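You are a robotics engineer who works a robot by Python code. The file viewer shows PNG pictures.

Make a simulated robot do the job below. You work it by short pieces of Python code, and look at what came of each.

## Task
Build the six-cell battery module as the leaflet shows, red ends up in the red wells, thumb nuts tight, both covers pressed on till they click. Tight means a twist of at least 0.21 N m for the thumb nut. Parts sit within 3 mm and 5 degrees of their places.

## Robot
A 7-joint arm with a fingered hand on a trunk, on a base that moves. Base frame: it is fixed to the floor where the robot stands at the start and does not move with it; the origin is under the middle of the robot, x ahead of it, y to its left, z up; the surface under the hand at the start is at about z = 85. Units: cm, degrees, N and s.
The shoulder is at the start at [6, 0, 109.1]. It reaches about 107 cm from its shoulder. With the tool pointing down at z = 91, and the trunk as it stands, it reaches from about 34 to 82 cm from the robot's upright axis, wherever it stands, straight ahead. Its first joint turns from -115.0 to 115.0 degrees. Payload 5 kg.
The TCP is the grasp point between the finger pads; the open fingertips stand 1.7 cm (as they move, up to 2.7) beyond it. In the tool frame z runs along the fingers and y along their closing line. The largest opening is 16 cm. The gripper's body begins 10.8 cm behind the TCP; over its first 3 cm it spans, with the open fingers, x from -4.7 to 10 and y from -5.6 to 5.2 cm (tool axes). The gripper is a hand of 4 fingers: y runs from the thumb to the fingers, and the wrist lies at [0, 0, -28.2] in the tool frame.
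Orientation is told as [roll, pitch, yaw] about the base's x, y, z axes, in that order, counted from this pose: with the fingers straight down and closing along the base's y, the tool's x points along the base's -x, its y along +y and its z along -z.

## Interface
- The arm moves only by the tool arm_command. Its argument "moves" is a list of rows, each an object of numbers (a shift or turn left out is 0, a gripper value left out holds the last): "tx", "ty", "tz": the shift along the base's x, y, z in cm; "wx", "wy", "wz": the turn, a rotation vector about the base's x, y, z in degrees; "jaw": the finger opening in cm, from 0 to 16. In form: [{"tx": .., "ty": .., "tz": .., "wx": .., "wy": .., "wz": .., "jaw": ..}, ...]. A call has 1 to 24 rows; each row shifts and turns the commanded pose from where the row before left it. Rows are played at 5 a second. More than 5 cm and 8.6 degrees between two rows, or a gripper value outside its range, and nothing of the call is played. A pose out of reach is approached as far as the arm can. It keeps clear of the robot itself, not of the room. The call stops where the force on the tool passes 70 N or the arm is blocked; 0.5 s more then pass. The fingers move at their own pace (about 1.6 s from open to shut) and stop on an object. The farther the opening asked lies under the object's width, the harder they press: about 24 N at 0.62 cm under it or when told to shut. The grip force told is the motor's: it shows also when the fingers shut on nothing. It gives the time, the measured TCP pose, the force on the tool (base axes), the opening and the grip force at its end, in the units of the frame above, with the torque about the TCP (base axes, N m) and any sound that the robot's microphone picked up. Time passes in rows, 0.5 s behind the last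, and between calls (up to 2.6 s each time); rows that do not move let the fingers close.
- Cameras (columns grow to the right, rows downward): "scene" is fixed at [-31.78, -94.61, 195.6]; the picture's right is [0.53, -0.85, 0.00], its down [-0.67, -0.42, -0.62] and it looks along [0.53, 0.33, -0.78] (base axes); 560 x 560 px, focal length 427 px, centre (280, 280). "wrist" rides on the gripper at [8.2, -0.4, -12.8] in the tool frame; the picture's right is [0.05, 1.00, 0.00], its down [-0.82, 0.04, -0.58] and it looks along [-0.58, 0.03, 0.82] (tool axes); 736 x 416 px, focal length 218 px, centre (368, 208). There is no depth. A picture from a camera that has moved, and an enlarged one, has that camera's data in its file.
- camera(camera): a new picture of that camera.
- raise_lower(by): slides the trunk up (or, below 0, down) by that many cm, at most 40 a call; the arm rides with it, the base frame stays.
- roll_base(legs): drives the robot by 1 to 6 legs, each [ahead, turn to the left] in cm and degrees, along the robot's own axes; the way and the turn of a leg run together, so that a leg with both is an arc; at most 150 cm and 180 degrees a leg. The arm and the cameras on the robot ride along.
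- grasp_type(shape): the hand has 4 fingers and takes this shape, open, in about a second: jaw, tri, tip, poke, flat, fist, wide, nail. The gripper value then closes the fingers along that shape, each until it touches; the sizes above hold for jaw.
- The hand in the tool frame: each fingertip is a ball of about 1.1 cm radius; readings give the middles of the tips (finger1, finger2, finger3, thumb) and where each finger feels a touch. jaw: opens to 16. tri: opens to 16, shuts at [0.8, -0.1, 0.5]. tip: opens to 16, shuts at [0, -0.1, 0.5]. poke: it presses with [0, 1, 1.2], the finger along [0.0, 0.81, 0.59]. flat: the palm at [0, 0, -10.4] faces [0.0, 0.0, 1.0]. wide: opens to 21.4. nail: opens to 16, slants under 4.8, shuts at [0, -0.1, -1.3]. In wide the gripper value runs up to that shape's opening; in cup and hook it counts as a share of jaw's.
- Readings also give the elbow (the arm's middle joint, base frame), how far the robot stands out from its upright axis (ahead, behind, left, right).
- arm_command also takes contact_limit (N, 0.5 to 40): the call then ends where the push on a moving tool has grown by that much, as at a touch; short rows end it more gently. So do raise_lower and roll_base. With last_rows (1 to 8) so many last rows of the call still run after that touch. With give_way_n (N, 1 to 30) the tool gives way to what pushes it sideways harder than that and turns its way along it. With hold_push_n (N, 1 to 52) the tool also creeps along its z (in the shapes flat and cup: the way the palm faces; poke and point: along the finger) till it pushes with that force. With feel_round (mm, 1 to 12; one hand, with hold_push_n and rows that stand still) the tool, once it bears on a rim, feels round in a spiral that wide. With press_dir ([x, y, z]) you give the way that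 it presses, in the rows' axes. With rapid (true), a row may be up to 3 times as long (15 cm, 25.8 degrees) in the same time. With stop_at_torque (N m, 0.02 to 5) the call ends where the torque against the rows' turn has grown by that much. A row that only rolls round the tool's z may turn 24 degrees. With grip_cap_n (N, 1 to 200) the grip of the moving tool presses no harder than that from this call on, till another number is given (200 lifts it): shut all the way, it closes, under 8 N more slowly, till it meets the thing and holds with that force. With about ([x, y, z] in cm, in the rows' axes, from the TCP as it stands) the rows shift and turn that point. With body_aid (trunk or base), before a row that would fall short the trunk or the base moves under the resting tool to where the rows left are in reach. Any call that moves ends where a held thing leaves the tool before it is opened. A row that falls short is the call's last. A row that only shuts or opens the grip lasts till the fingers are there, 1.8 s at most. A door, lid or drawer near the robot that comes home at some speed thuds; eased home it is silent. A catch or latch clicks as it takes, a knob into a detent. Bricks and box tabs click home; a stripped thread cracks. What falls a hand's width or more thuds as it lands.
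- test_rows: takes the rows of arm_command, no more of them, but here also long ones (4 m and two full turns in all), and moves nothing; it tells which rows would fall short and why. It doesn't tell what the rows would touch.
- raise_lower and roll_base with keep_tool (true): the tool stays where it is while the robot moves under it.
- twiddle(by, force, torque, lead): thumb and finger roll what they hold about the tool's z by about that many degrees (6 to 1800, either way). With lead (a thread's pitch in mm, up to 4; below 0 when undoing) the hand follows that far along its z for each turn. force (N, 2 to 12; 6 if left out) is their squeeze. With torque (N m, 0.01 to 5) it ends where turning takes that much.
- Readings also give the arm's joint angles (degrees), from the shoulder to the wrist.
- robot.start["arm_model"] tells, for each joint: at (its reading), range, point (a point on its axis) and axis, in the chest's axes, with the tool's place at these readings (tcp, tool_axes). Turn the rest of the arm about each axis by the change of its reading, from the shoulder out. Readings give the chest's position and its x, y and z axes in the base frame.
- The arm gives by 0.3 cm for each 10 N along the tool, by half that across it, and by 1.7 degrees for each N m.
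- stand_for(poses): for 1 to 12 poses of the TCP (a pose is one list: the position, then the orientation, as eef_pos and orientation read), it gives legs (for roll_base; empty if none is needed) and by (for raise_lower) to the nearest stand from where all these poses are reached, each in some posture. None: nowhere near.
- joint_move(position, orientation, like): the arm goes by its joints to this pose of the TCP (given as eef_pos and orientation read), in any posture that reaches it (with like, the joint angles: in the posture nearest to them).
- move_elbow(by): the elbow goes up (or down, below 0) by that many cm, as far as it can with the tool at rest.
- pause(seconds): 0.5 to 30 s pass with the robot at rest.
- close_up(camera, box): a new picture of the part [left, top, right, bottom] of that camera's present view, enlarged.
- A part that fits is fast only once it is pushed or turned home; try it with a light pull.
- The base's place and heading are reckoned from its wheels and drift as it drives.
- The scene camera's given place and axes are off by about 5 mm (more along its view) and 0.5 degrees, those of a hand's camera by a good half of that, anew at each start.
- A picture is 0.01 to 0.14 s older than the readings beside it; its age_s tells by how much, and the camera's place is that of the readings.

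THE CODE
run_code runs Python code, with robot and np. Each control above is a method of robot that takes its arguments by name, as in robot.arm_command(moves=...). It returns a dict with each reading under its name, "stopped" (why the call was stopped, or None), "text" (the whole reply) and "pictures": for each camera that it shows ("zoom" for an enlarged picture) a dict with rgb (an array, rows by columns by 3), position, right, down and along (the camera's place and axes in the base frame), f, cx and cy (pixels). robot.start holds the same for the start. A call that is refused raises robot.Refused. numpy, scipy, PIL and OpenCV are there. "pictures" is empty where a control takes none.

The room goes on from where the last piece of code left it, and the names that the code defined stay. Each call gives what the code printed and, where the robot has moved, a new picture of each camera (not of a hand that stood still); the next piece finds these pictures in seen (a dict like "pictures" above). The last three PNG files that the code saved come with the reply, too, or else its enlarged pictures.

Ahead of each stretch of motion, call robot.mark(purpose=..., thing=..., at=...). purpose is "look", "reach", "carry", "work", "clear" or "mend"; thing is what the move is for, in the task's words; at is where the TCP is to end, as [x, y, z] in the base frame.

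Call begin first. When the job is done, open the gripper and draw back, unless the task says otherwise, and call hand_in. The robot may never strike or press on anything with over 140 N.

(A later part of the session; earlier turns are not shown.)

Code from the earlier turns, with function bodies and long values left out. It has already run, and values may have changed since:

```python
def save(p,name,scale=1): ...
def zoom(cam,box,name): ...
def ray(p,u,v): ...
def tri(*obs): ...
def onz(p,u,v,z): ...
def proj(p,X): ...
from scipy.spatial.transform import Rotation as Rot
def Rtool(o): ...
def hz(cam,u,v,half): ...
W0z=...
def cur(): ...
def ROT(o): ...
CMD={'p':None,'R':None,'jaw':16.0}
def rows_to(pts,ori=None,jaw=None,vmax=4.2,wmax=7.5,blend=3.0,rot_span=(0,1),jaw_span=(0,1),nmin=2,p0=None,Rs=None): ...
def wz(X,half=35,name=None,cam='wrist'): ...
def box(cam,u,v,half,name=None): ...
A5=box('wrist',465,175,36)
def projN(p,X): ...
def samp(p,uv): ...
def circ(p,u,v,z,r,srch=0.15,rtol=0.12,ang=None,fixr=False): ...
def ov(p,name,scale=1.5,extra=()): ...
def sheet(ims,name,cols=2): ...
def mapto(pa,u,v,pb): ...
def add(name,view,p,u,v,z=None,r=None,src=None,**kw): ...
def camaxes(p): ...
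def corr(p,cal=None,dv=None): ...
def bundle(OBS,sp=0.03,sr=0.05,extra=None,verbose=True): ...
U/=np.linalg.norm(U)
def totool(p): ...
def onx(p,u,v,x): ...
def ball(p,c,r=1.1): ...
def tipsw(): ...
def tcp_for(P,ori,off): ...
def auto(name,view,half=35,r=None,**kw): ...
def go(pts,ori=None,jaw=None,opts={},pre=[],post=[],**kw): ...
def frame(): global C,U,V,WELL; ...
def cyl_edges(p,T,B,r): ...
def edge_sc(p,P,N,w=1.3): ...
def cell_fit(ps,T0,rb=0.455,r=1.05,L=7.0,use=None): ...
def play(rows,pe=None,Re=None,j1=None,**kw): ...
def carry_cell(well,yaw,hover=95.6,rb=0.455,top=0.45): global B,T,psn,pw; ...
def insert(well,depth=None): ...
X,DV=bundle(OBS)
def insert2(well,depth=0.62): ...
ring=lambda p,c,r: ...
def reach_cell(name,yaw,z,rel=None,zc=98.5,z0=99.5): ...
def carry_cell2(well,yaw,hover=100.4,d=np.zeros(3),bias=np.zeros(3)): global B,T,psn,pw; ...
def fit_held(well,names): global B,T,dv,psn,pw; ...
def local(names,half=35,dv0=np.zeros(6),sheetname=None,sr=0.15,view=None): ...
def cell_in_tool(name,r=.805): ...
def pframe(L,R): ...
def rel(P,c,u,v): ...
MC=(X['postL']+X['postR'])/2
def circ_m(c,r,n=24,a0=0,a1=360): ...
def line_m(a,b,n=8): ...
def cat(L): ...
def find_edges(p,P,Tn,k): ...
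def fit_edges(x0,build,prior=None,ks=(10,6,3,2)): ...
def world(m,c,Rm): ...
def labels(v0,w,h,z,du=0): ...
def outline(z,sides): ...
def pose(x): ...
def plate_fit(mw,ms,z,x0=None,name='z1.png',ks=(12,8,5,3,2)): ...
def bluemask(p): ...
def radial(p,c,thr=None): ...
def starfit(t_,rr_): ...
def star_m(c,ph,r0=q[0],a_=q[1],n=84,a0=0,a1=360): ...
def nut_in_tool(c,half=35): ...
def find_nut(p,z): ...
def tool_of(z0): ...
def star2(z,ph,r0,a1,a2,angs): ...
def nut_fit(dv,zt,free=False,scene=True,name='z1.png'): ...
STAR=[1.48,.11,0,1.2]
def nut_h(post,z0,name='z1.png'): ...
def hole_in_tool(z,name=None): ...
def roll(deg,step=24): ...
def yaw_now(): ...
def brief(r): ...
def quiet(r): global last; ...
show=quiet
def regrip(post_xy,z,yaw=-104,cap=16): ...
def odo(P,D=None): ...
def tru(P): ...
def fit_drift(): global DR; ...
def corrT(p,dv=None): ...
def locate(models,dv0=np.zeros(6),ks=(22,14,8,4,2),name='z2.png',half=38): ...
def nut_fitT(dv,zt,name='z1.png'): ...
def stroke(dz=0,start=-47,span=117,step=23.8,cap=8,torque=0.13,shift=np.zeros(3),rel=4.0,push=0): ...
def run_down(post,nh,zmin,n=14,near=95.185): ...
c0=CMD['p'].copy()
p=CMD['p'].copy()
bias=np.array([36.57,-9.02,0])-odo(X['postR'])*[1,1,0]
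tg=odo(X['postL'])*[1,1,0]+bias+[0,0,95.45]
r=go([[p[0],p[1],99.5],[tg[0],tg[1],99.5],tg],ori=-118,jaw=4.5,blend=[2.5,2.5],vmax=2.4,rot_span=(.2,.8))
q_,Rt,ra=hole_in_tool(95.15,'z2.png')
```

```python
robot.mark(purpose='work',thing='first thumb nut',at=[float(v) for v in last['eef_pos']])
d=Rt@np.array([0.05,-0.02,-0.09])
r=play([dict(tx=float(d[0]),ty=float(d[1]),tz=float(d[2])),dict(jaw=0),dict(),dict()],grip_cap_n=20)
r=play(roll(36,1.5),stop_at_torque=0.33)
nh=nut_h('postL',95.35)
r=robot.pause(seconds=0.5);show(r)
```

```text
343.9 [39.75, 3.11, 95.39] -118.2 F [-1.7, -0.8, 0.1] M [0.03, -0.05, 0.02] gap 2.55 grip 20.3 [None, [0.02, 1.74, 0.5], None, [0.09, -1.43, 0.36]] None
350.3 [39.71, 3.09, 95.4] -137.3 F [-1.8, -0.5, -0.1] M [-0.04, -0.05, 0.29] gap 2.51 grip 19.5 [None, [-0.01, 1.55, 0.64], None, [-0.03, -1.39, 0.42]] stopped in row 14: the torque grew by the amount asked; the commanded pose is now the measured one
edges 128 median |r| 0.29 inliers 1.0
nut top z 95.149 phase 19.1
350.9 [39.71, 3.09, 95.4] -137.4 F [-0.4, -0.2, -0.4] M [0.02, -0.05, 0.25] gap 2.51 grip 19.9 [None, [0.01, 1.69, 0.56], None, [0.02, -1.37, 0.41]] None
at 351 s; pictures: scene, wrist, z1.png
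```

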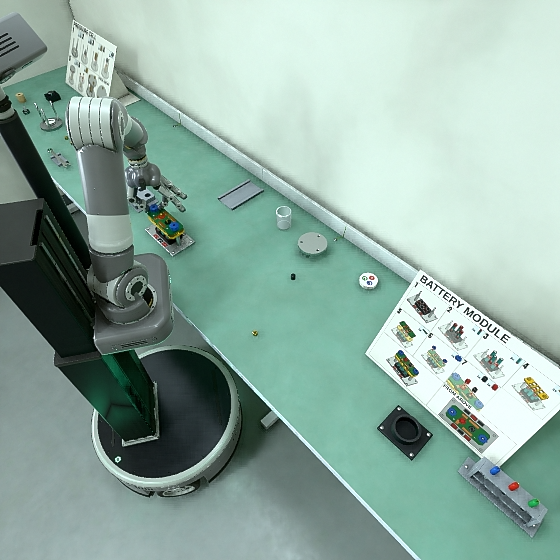

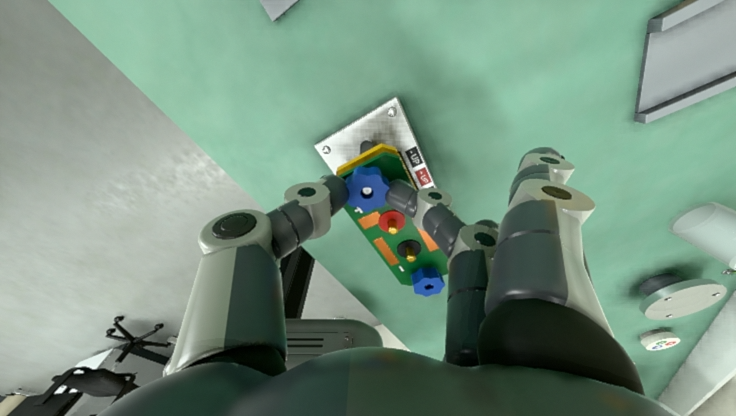

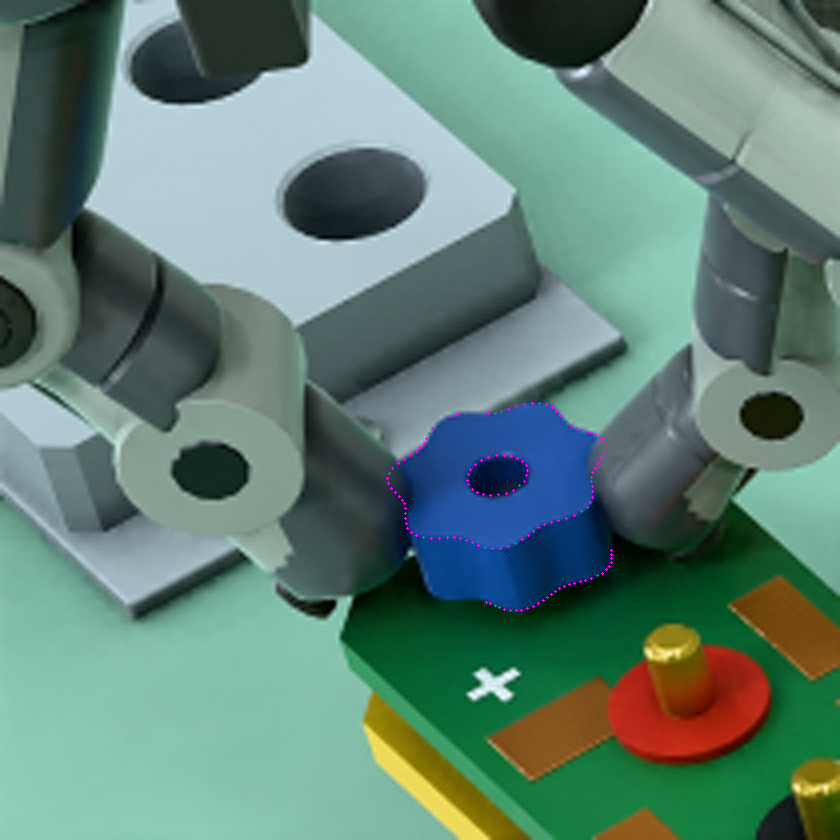

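```python
CMD['p']=np.array(last['eef_pos'],float);CMD['R']=ROT(last['orientation'])
# cover size from the start pictures
a5=corr(A5,dv=DV['A']);wr=corr(W0z['red'],dv=DV['W0']);s=corr(wz(X['redc'],10,cam='scene'))
def cover_m(p,c,ax=np.array([0,0,1.]),q=(.6,.79,.2,1.8)):
    rt,r,ch,h=q;d=np.array(p['position'])-c;az=np.degrees(np.arctan2(d[1],d[0]))
    Rm=Rot.align_vectors([ax],[[0,0,1]])[0].as_matrix();L=[circ_m((0,0,0),rt,28),circ_m((0,0,-h+.03),r,16,az-65,az+65)]
    for sg in(1,-1):
        t=np.radians(az+sg*88);L.append(line_m((r*np.cos(t),r*np.sin(t),-ch-.3),(r*np.cos(t),r*np.sin(t),-h),6))
    return world(cat(L),c,Rm)
pics=[a5,wr,s]
for p_ in pics: samp(p_,np.zeros((1,2)))
xr=fit_edges([58.72,14.78,86.88,.6,.79,1.8],lambda x:[(p_,*cover_m(p_,x[:3],q=(x[3],x[4],.2,x[5]))) for p_ in pics],ks=(6,4,3,2));print(xr)
sheet([ov(p_,None,1,[projN(p_,cover_m(p_,xr[:3],q=(xr[3],xr[4],.2,xr[5]))[0])[i:i+30] for i in(0,30)]) for p_ in pics],'z2.png')
X['redc']=xr[:3].copy();COV=(xr[3],xr[4],.2,xr[5])
robot.mark(purpose='clear',thing='first thumb nut',at=[39.7,3.1,99])
r=play([dict(jaw=4.3)])
p=CMD['p'].copy();tg=tcp_for(odo(X['redc'])*[1,1,0]+[.05,-.1,89.6],-105,[0,-.15,0])
robot.mark(purpose='reach',thing='red cover',at=[float(tg[0]),float(tg[1]),87.1])
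rows,pe,Re,j1=rows_to([[p[0],p[1],100],[tg[0],tg[1],98],tg],ori=-105,jaw=3.1,blend=[3,6],vmax=3.4,rot_span=(.15,.8),jaw_span=(.15,.5))
t=robot.test_rows(moves=rows[:24]+[dict(tz=-2.6)])['text'];print(len(rows),t.split('\n')[0]);assert 'every row' in t
r=play(rows);print(np.array(r['eef_pos'])-pe,r['joint angles'])
def cover_in_tool(zt,name='z1.png',tilt=False,guess=None):
    z0=box('wrist',366,188,35);a=corr(z0);tcp,Rt=tool_of(z0);samp(a,np.zeros((1,2)));best=None
    c0=np.array([tcp[0],tcp[1],zt]) if guess is None else guess
    for dx in np.arange(-.8,.81,.08):
        for dy in np.arange(-.8,.81,.08):
            c=c0+[dx,dy,0];P,Tn=cover_m(a,c,q=COV);Nn=np.cross(Tn,P-a['position']);Nn/=np.linalg.norm(Nn,axis=1,keepdims=True);sc=edge_sc(a,P,Nn,3).mean()
            if best is None or sc>best[0]: best=(sc,c)
    ax=lambda x:Rot.from_rotvec([x[3],x[4],0],degrees=True).apply([0,0,1])
    x=fit_edges(np.r_[best[1],0,0],lambda x:[(a,*cover_m(a,x[:3],ax(x),COV))],lambda x:np.r_[(x[2]-zt)/.06,x[3:]/(6 if tilt else .1)],ks=(7,5,3,2))
    Pp=projN(a,cover_m(a,x[:3],ax(x),COV)[0]);ov(a,name,1.3,[Pp[:30],Pp[30:]])
    q=Rt.T@(x[:3]-tcp);print('cover top',x,'in tool',q);return x,q,Rt
xc,q_,Rt=cover_in_tool(X['redc'][2])
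```

```text
edges 114 median |r| 0.25 inliers 0.97
[58.74 14.78 86.94  0.62  0.79  1.87]
352.4 [39.73, 3.1, 95.4] -137.8 F [0.4, -0.4, -0.2] M [-0.02, 0.01, -0.01] gap 4.26 grip 0.1 None None
12 every row is in reach
355.1 [58.56, 14.63, 89.72] -105.7 F [0.0, -0.4, -0.4] M [-0.01, 0.0, 0.03] gap 3.13 grip 0.0 None None
[-0.13 -0.1   0.12] [-58.7, 47.7, 33.6, 77.6, -48.1, 74.3, 45.2]
edges 51 median |r| 0.12 inliers 0.94
cover top [58.76 14.6  87.1   0.61  0.  ] in tool [0.05 0.08 2.58]
at 355 s; pictures: scene, wrist, z2.png, z1.png
```

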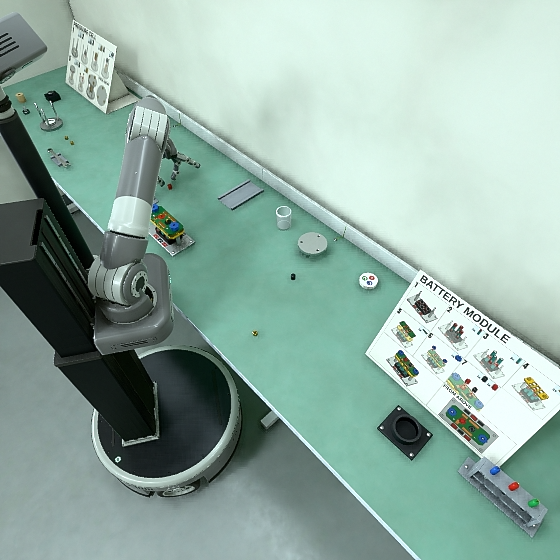

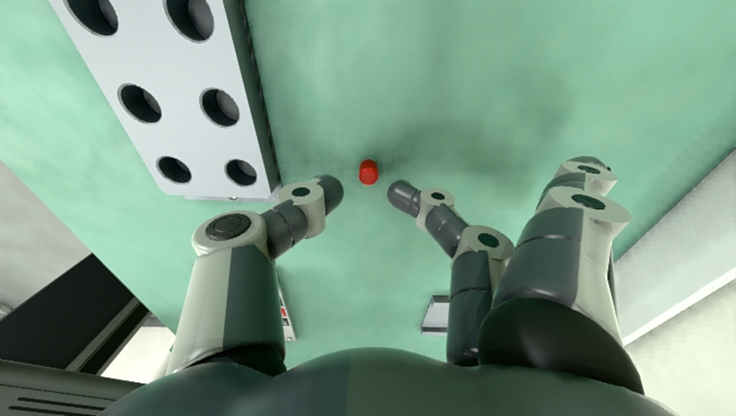

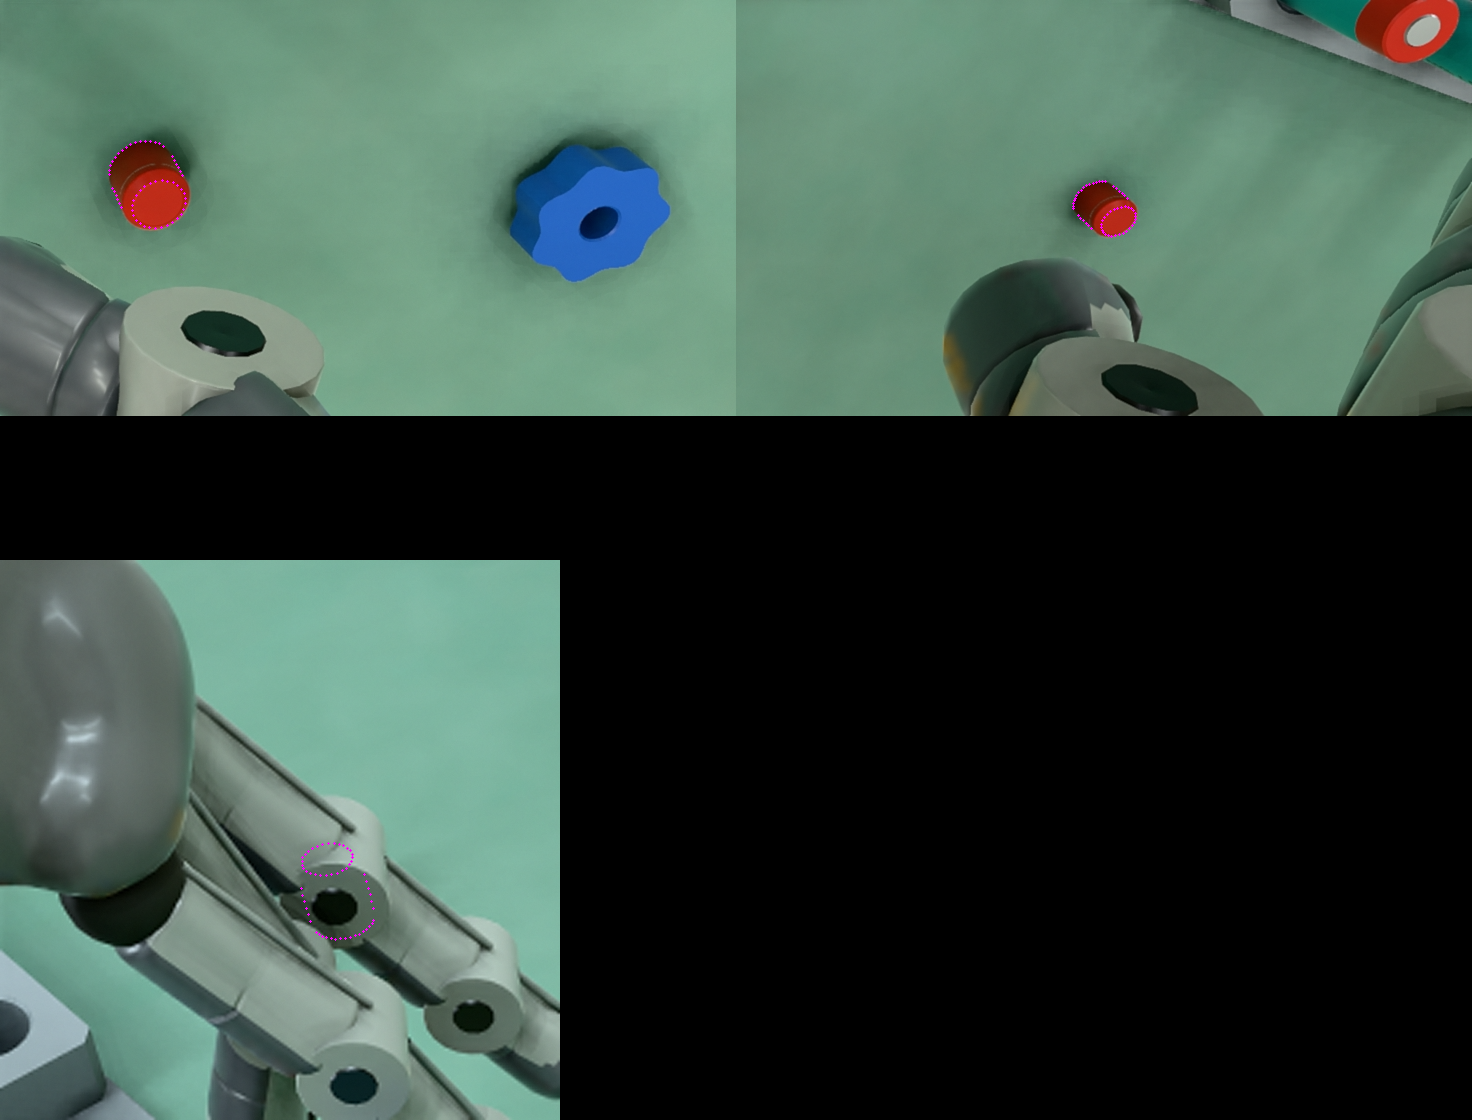

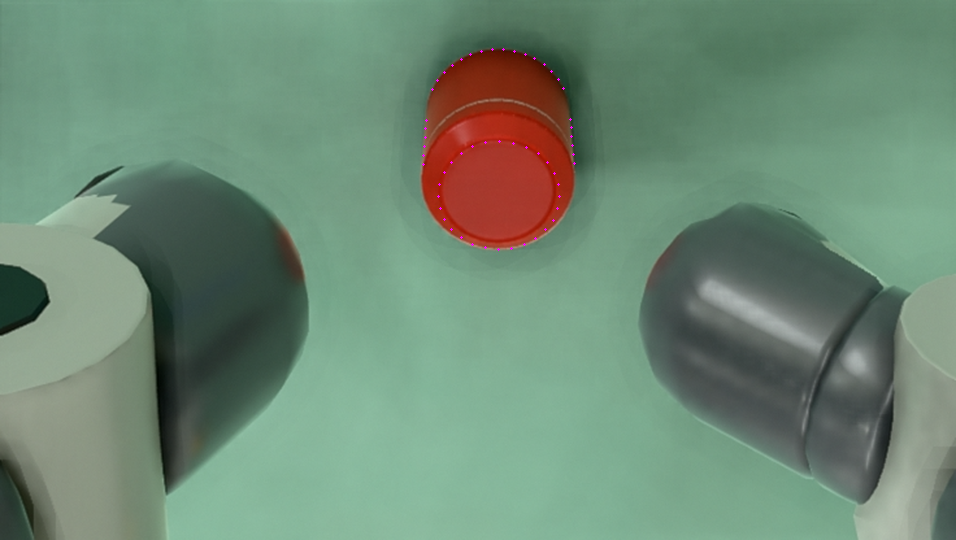

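```python
def cover_m(p,c,ax=np.array([0,0,1.]),q=(.6,.79,.2,1.8)):
    rt,r,ch,h=q;d=np.array(p['position'])-c;az=np.degrees(np.arctan2(d[1],d[0]))
    Rm=Rot.align_vectors([ax],[[0,0,1]])[0].as_matrix();L=[circ_m((0,0,0),rt,20,az-130,az+130),circ_m((0,0,-ch),r,28),circ_m((0,0,-h),r,16,az-65,az+65)]
    for sg in(1,-1):
        t=np.radians(az+sg*86);L.append(line_m((r*np.cos(t),r*np.sin(t),-ch-.2),(r*np.cos(t),r*np.sin(t),-h),6))
    return world(cat(L),c,Rm)
z0=box('wrist',366,180,35);a=corr(z0);samp(a,np.zeros((1,2)));s=corr(wz(X['redc'],10,cam='scene'));samp(s,np.zeros((1,2)))
def build(x): return [(p_,*cover_m(p_,x[:3],q=x[3:7])) for p_ in (a5,wr,s)]+[(a,*cover_m(a,x[7:10],q=x[3:7]))]
c0=onz(a,*mapto(corr(box('wrist',366,188,35)),498/1.3,190/1.3,a),86.88)
xr=fit_edges([58.73,14.78,86.88,.59,.79,.19,1.78,*c0],build,lambda x:np.r_[(x[9]-x[2])/.2],ks=(5,4,3,2));print(xr)
sheet([ov(p_,None,1,[projN(p_,P)[i:i+30] for i in(0,30,60)]) for p_,P,_ in build(xr)],'z2.png')
COV=tuple(xr[3:7]);X['redc']=xr[:3].copy();tcp,Rt=tool_of(z0);q_=Rt.T@(xr[7:10]-tcp);print(q_,tcp)
```

```text
edges 289 median |r| 0.26 inliers 0.99
[58.74 14.78 86.87  0.57  0.79  0.19  1.79 58.74 14.55 86.89]
[0.   0.07 2.79] [58.68 14.58 89.68]
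at 355 s; pictures: z2.png
```

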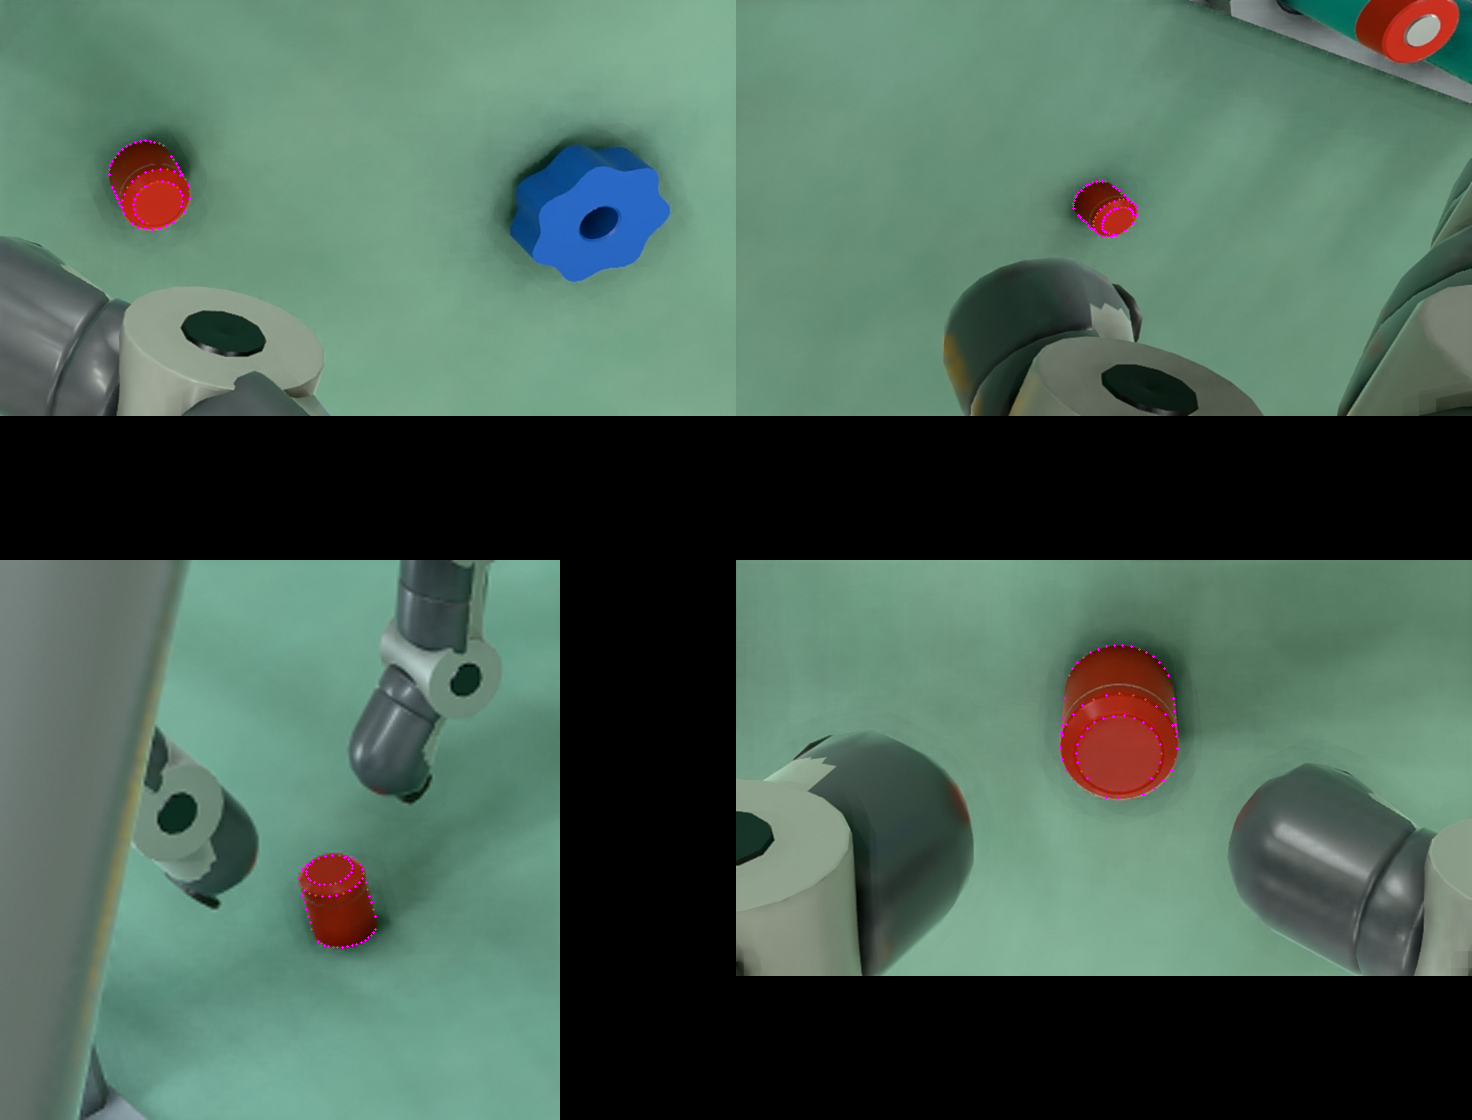

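```python
d=Rt@np.array([-0.04,0.13,0]);p=CMD['p'].copy()
r=go([p+d+[0,0,-.5],p+d+[0,0,-2.6]],jaw=2.5,jaw_span=(0,.5),vmax=0.5,blend=.3,opts=dict(contact_limit=2.5))
xc,q_,Rt=cover_in_tool(86.87);print(last['fingertips'])
```

```text
357.2 [58.64, 14.6, 87.0] -105.7 F [0.0, -0.4, -0.8] M [0.03, -0.04, -0.02] gap 2.48 grip 0.0 None None
   err [-0.16 -0.05  0.  ] [-0.24  0.27 -0.7 ]
edges 79 median |r| 0.34 inliers 0.97
cover top [58.7  14.56 87.    0.25 -0.05] in tool [ 0.04 -0.02  0.04]
[[2.99, 12.47, -1.6], [0.1, 2.27, 0.53], [-2.94, 12.45, -1.45], [0.04, -2.52, 0.38]]
at 357 s; pictures: scene, wrist, z1.png
```

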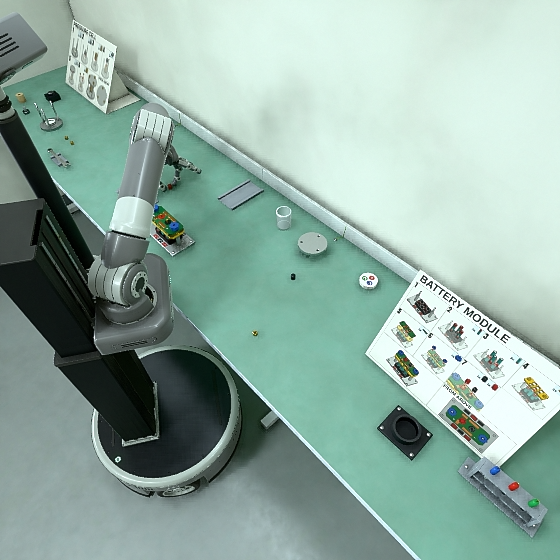

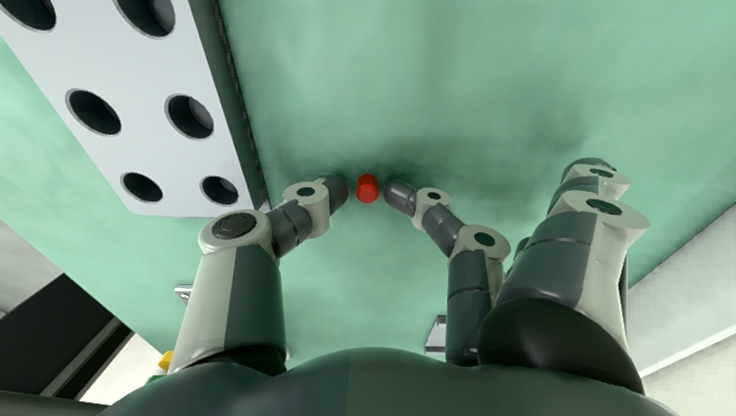

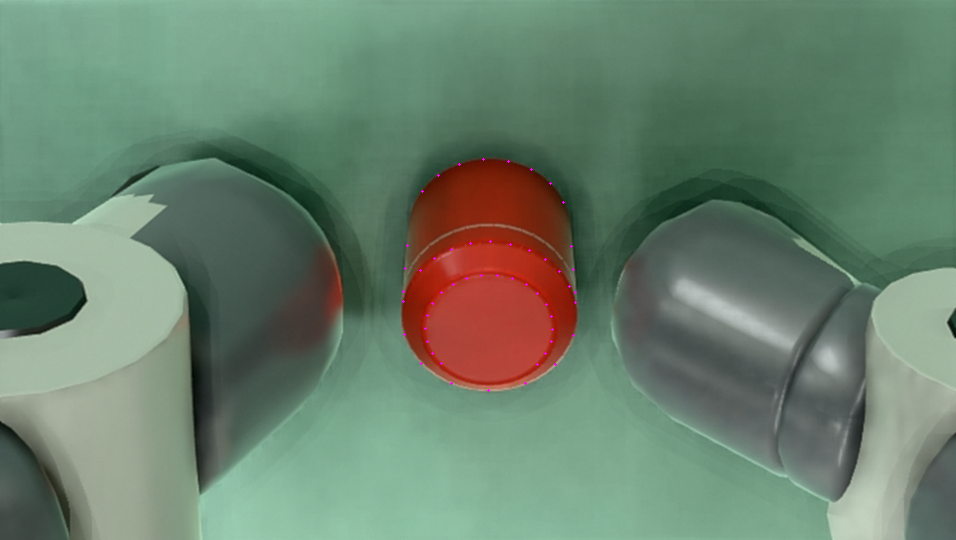

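```python
d=Rt@np.array([0.0,0.1,-0.03])
r=play([dict(tx=float(d[0]),ty=float(d[1]),tz=float(d[2])),dict(jaw=0),dict(),dict()],grip_cap_n=7);print(r.get('mean force'),r['fingertips'])
xc,q_,Rt=cover_in_tool(87.0,tilt=True)
s=corr(wz(X['redc'],10,cam='scene'));ov(s,'z2.png',1,[projN(s,cover_m(s,X['redc'],q=COV)[0])[i:i+30] for i in(0,30,60)])
```

```text
359.1 [58.8, 14.63, 87.04] -105.7 F [-1.0, 0.2, 1.3] M [0.0, 0.02, 0.03] gap 1.15 grip 7.0 [None, [0.02, 0.94, 0.62], None, [0.0, -0.7, 0.34]] None
[-0.1, 0.02, 0.45] [[2.99, 10.59, -0.03], [0.05, 1.69, 0.65], [-2.97, 10.47, -0.08], [-0.03, -1.81, 0.34]]
edges 73 median |r| 0.27 inliers 0.96
cover top [58.71 14.47 86.75  1.12  1.75] in tool [-0.02 -0.08  0.12]
at 359 s; pictures: scene, wrist, z1.png, z2.png
```

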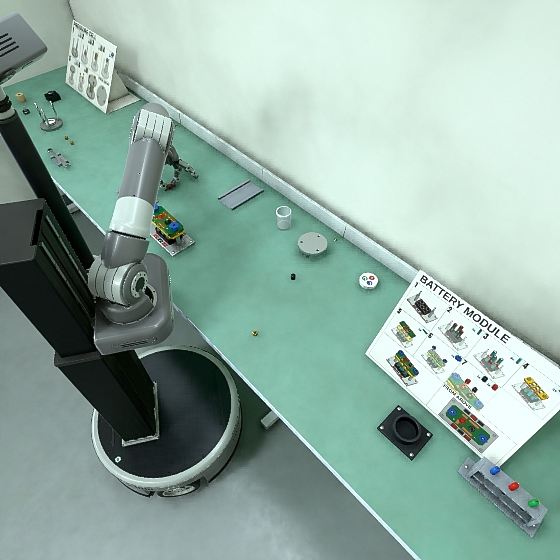

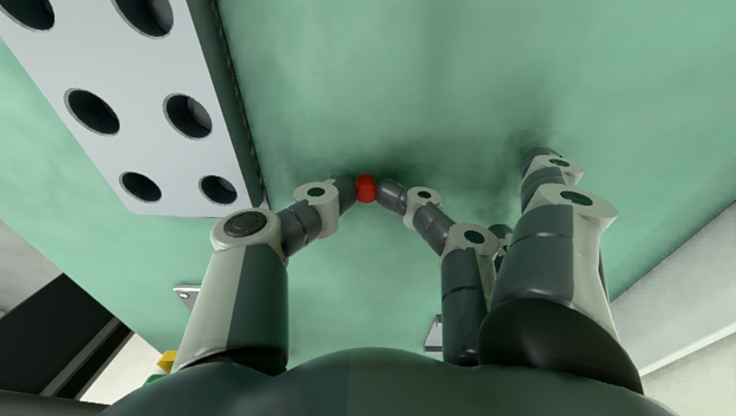

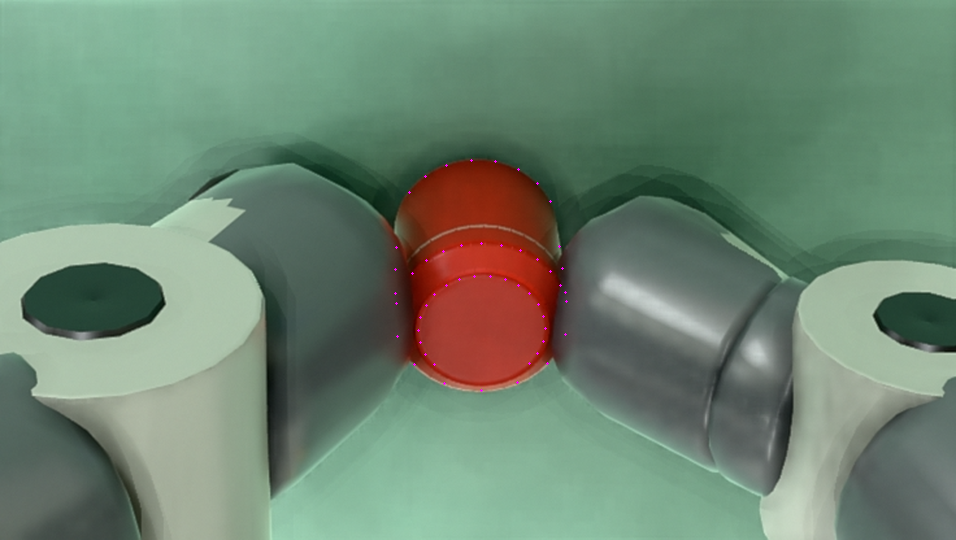

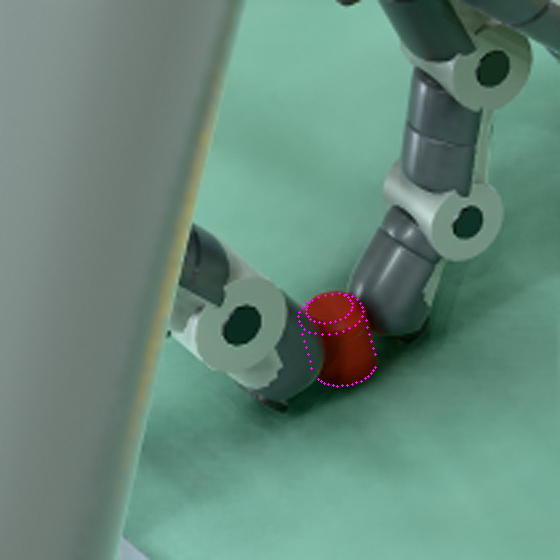

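```python
TER={'red':np.array([*(MC+U*1.91)[:2],94.8]),'blk':np.array([*(MC-U*1.91)[:2],94.8])}
biasM=np.array([.18,-.15,0])
def carry_cover(k,via=None):
    tg=tcp_for(odo(TER[k])*[1,1,0]+biasM+[0,0,99.0],-105,[0,-0.1,0]);p=CMD['p'].copy()
    robot.mark(purpose='carry',thing={'red':'red cover','blk':'black cover'}[k],at=[float(tg[0]),float(tg[1]),95.6])
    rows,pe,Re,j1=rows_to([[p[0],p[1],100.6],[tg[0],tg[1],100.6],tg],ori=-105,blend=[10,1.5],vmax=3.4)
    t=robot.test_rows(moves=rows[:24])['text'];print(len(rows),t.split('\n')[0]);assert 'every row' in t
    r=play(rows);print(np.array(r['eef_pos'])-pe)
carry_cover('red')
NUTS=[world(cat([star2(0,ph,*STAR[:3],np.arange(0,360,5.))]),np.array([*X[k][:2],z]),np.eye(3)) for k,ph,z in(('postL',19.9,95.15),('postR',21.3,95.17))]
dv=locate(NUTS,dv0=np.array([-.2,.2,0,0,0,0]))
a=corrT(box('wrist',366,180,45),dv);ov(a,'z1.png',1.5,[ring(a,TER['red'],.28),ring(a,TER['blk'],.28)])
s=corr(wz(TER['red']+[0,0,2],20,cam='scene'));ov(s,'z3.png',1.2,[ring(s,TER['red'],.28),ring(s,TER['blk'],.28)])
```

```text
14 every row is in reach
362.2 [38.75, -1.16, 98.95] -105.7 F [0.4, -0.3, -0.1] M [0.02, 0.02, -0.01] gap 1.15 grip 7.0 [None, [0.04, 0.86, 0.63], None, [-0.01, -0.78, 0.4]] None
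[ 0.02 -0.08 -0.05]
edges 147 median |r| 0.37 inliers 0.99
hand shift [-0.18  0.25  0.04  0.    0.    0.01]
at 362 s; pictures: scene, wrist, z2.png, z1.png, z3.png
```

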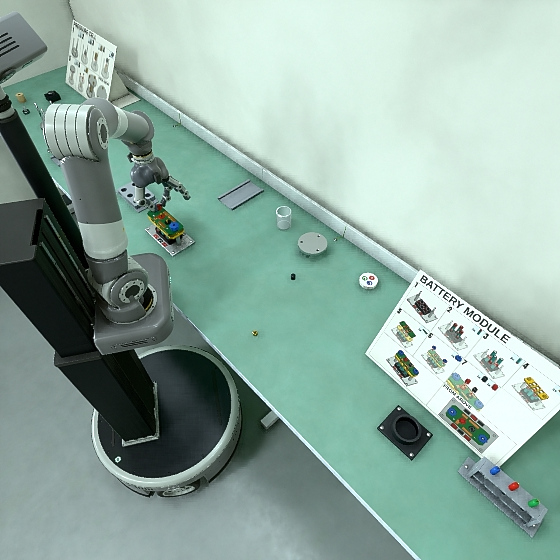

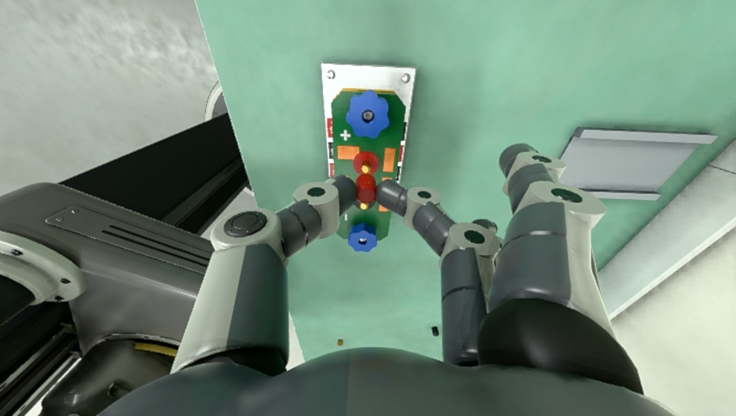

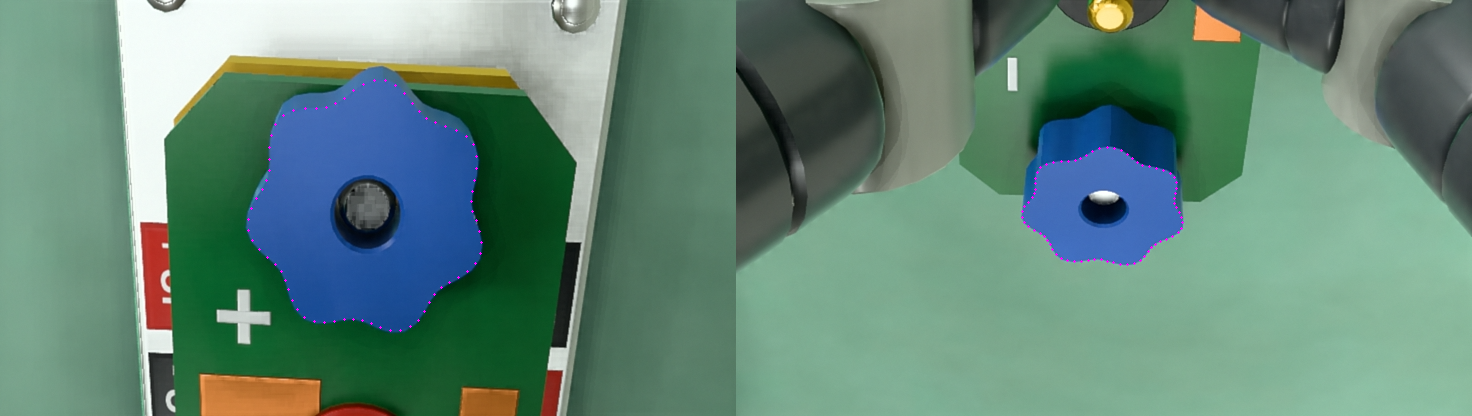

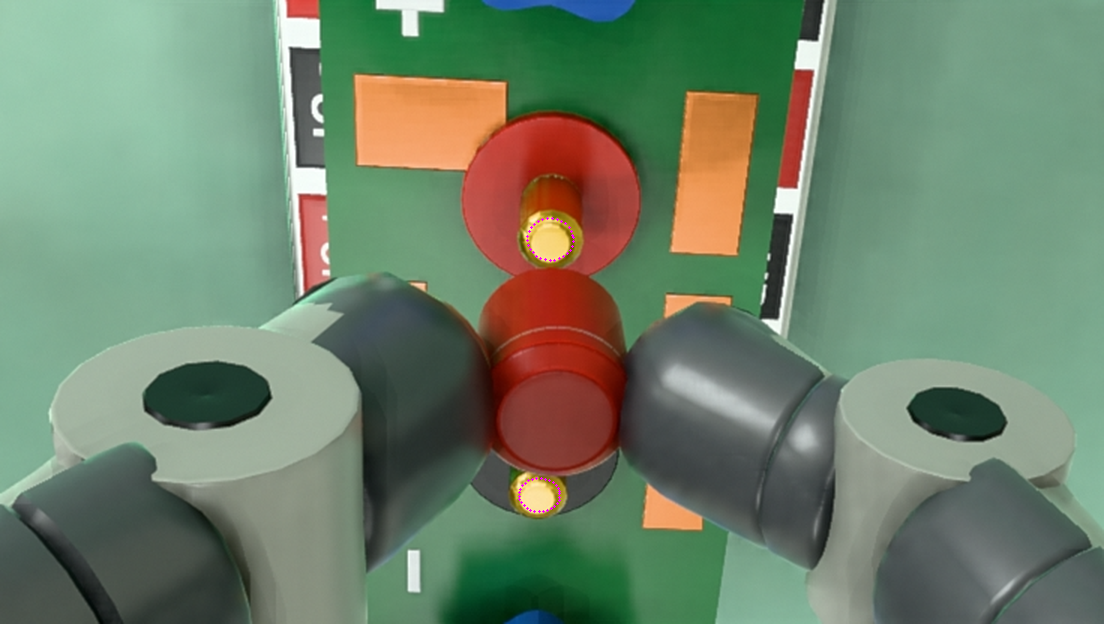

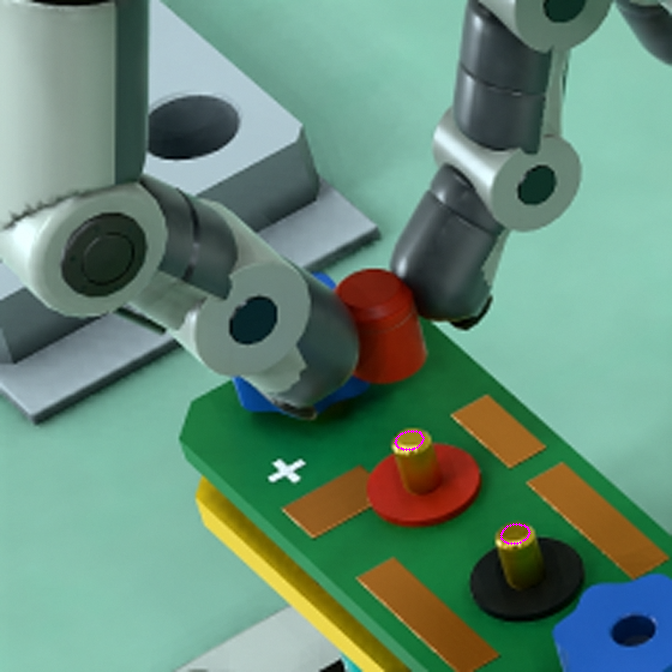

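```python
a=corrT(box('wrist',366,180,35),dv);s=corr(wz(TER['red']+[0,0,1.5],14,cam='scene'))
for p_ in(a,s): samp(p_,np.zeros((1,2)))
for k in('red','blk'):
    m=lambda c:cat([circ_m(c,.235,20),circ_m(c-[0,0,1.17],1.12,24)])
    x=fit_edges(TER[k],lambda x:[(p_,*m(x)) for p_ in(a,s)],ks=(4,3,2));print(k,x,x-TER[k]);TER[k]=x
def cover_fit(k,dv,zt,name='z1.png',scene=True):
    z0=box('wrist',366,185,35);a=corrT(z0,dv);tcp,Rt=tool_of(z0);tcpT=tru(tcp)+dv[:3];c0=tcpT+Rt@np.array([0,-.08,zt]);s=corr(wz(c0,14,cam='scene'))
    for p_ in(a,s): samp(p_,np.zeros((1,2)))
    ax=lambda x:Rot.from_rotvec([x[3],x[4],0],degrees=True).apply([0,0,1])
    def mdl(p_,x,sel):
        P,Tn=cover_m(p_,x[:3],ax(x),COV);y=(P-tcpT)@Rt[:,1];keep=sel(y,P);return p_,P[keep],Tn[keep]
    k0=cover_m(a,c0,q=COV)[0];ka=np.abs((k0-c0)@Rt[:,1])<.62;ka[48:64]=True
    k1=cover_m(s,c0,q=COV)[0];ks_=((k1-c0)@Rt[:,1]>-.3)|(k1[:,2]>c0[2]-.1)
    build=lambda x:[mdl(a,x,lambda y,P:ka)]+([mdl(s,x,lambda y,P:ks_)] if scene else [])
    x=fit_edges(np.r_[c0,0,0],build,lambda x:np.r_[(x[2]-c0[2])/.15,x[3:]/8],ks=(12,8,5,3,2))
    Bc=x[:3]-ax(x)*COV[3];print('cover top',x[:3],'tilt',x[3:],'bottom minus terminal',Bc-TER[k],'top in tool',Rt.T@(x[:3]-tcpT))
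    sheet([ov(p_,None,1.2,[projN(p_,P)[i:i+30] for i in range(0,len(P),30)]+[ring(p_,TER[k],.235)]) for p_,P,_ in build(x)],name);return x,Bc
xc,Bc=cover_fit('red',dv,.12)
```

```text
edges 70 median |r| 0.67 inliers 0.86
red [38.79 -1.12 94.87] [-0.   -0.02  0.07]
edges 64 median |r| 0.5 inliers 0.94
blk [37.79 -4.83 94.86] [-0.04 -0.03  0.06]
edges 90 median |r| 0.28 inliers 0.96
cover top [38.86 -1.18 98.86] tilt [1.26 1.96] bottom minus terminal [ 0.01 -0.02  2.2 ] top in tool [-0.04 -0.07  0.16]
at 362 s; pictures: z1.png
```

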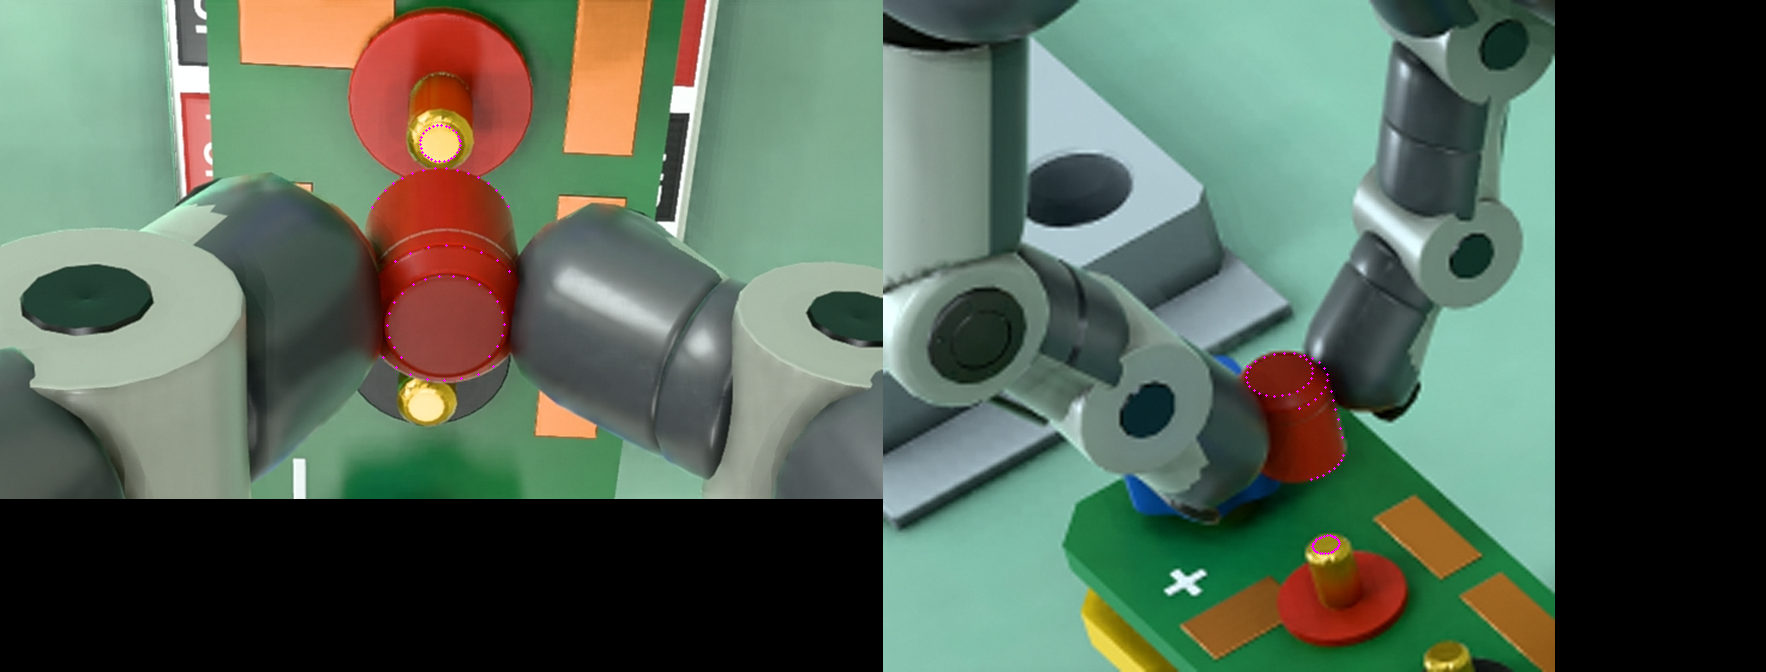

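```python
p=CMD['p'].copy();d=np.array([-.07,.06,0]);Rn=Rot.from_rotvec([-1.1,-1.8,0],degrees=True)*CMD['R']
rows=rows_to([p+d+[0,0,-.8],p+d+[0,0,-2.0]],ori=Rn,rot_span=(0,.6),vmax=.5,blend=.3)[0]+[dict(tz=-.18)]*8
r=play(rows,contact_limit=4)
dv=locate(NUTS,dv0=dv)
xc,Bc=cover_fit('red',dv,.16);print('cover underside',Bc[2],'disc top',TER['red'][2]-1.17)
```

```text
365.5 [38.67, -1.08, 95.63] -105.8 F [0.3, -1.2, 3.3] M [0.01, 0.0, 0.01] gap 1.15 grip 6.9 [None, [0.0, 0.91, 0.58], None, [0.01, -0.68, 0.38]] None
edges 148 median |r| 0.36 inliers 1.0
hand shift [-0.18  0.16  0.12  0.    0.    0.11]
edges 91 median |r| 0.3 inliers 1.0
cover top [38.76 -1.11 95.58] tilt [0.24 0.2 ] bottom minus terminal [-0.03  0.03 -1.08] top in tool [-0.04 -0.05  0.06]
cover underside 93.79540483734088 disc top 93.70344985144341
at 365 s; pictures: scene, wrist, z2.png, z1.png
```

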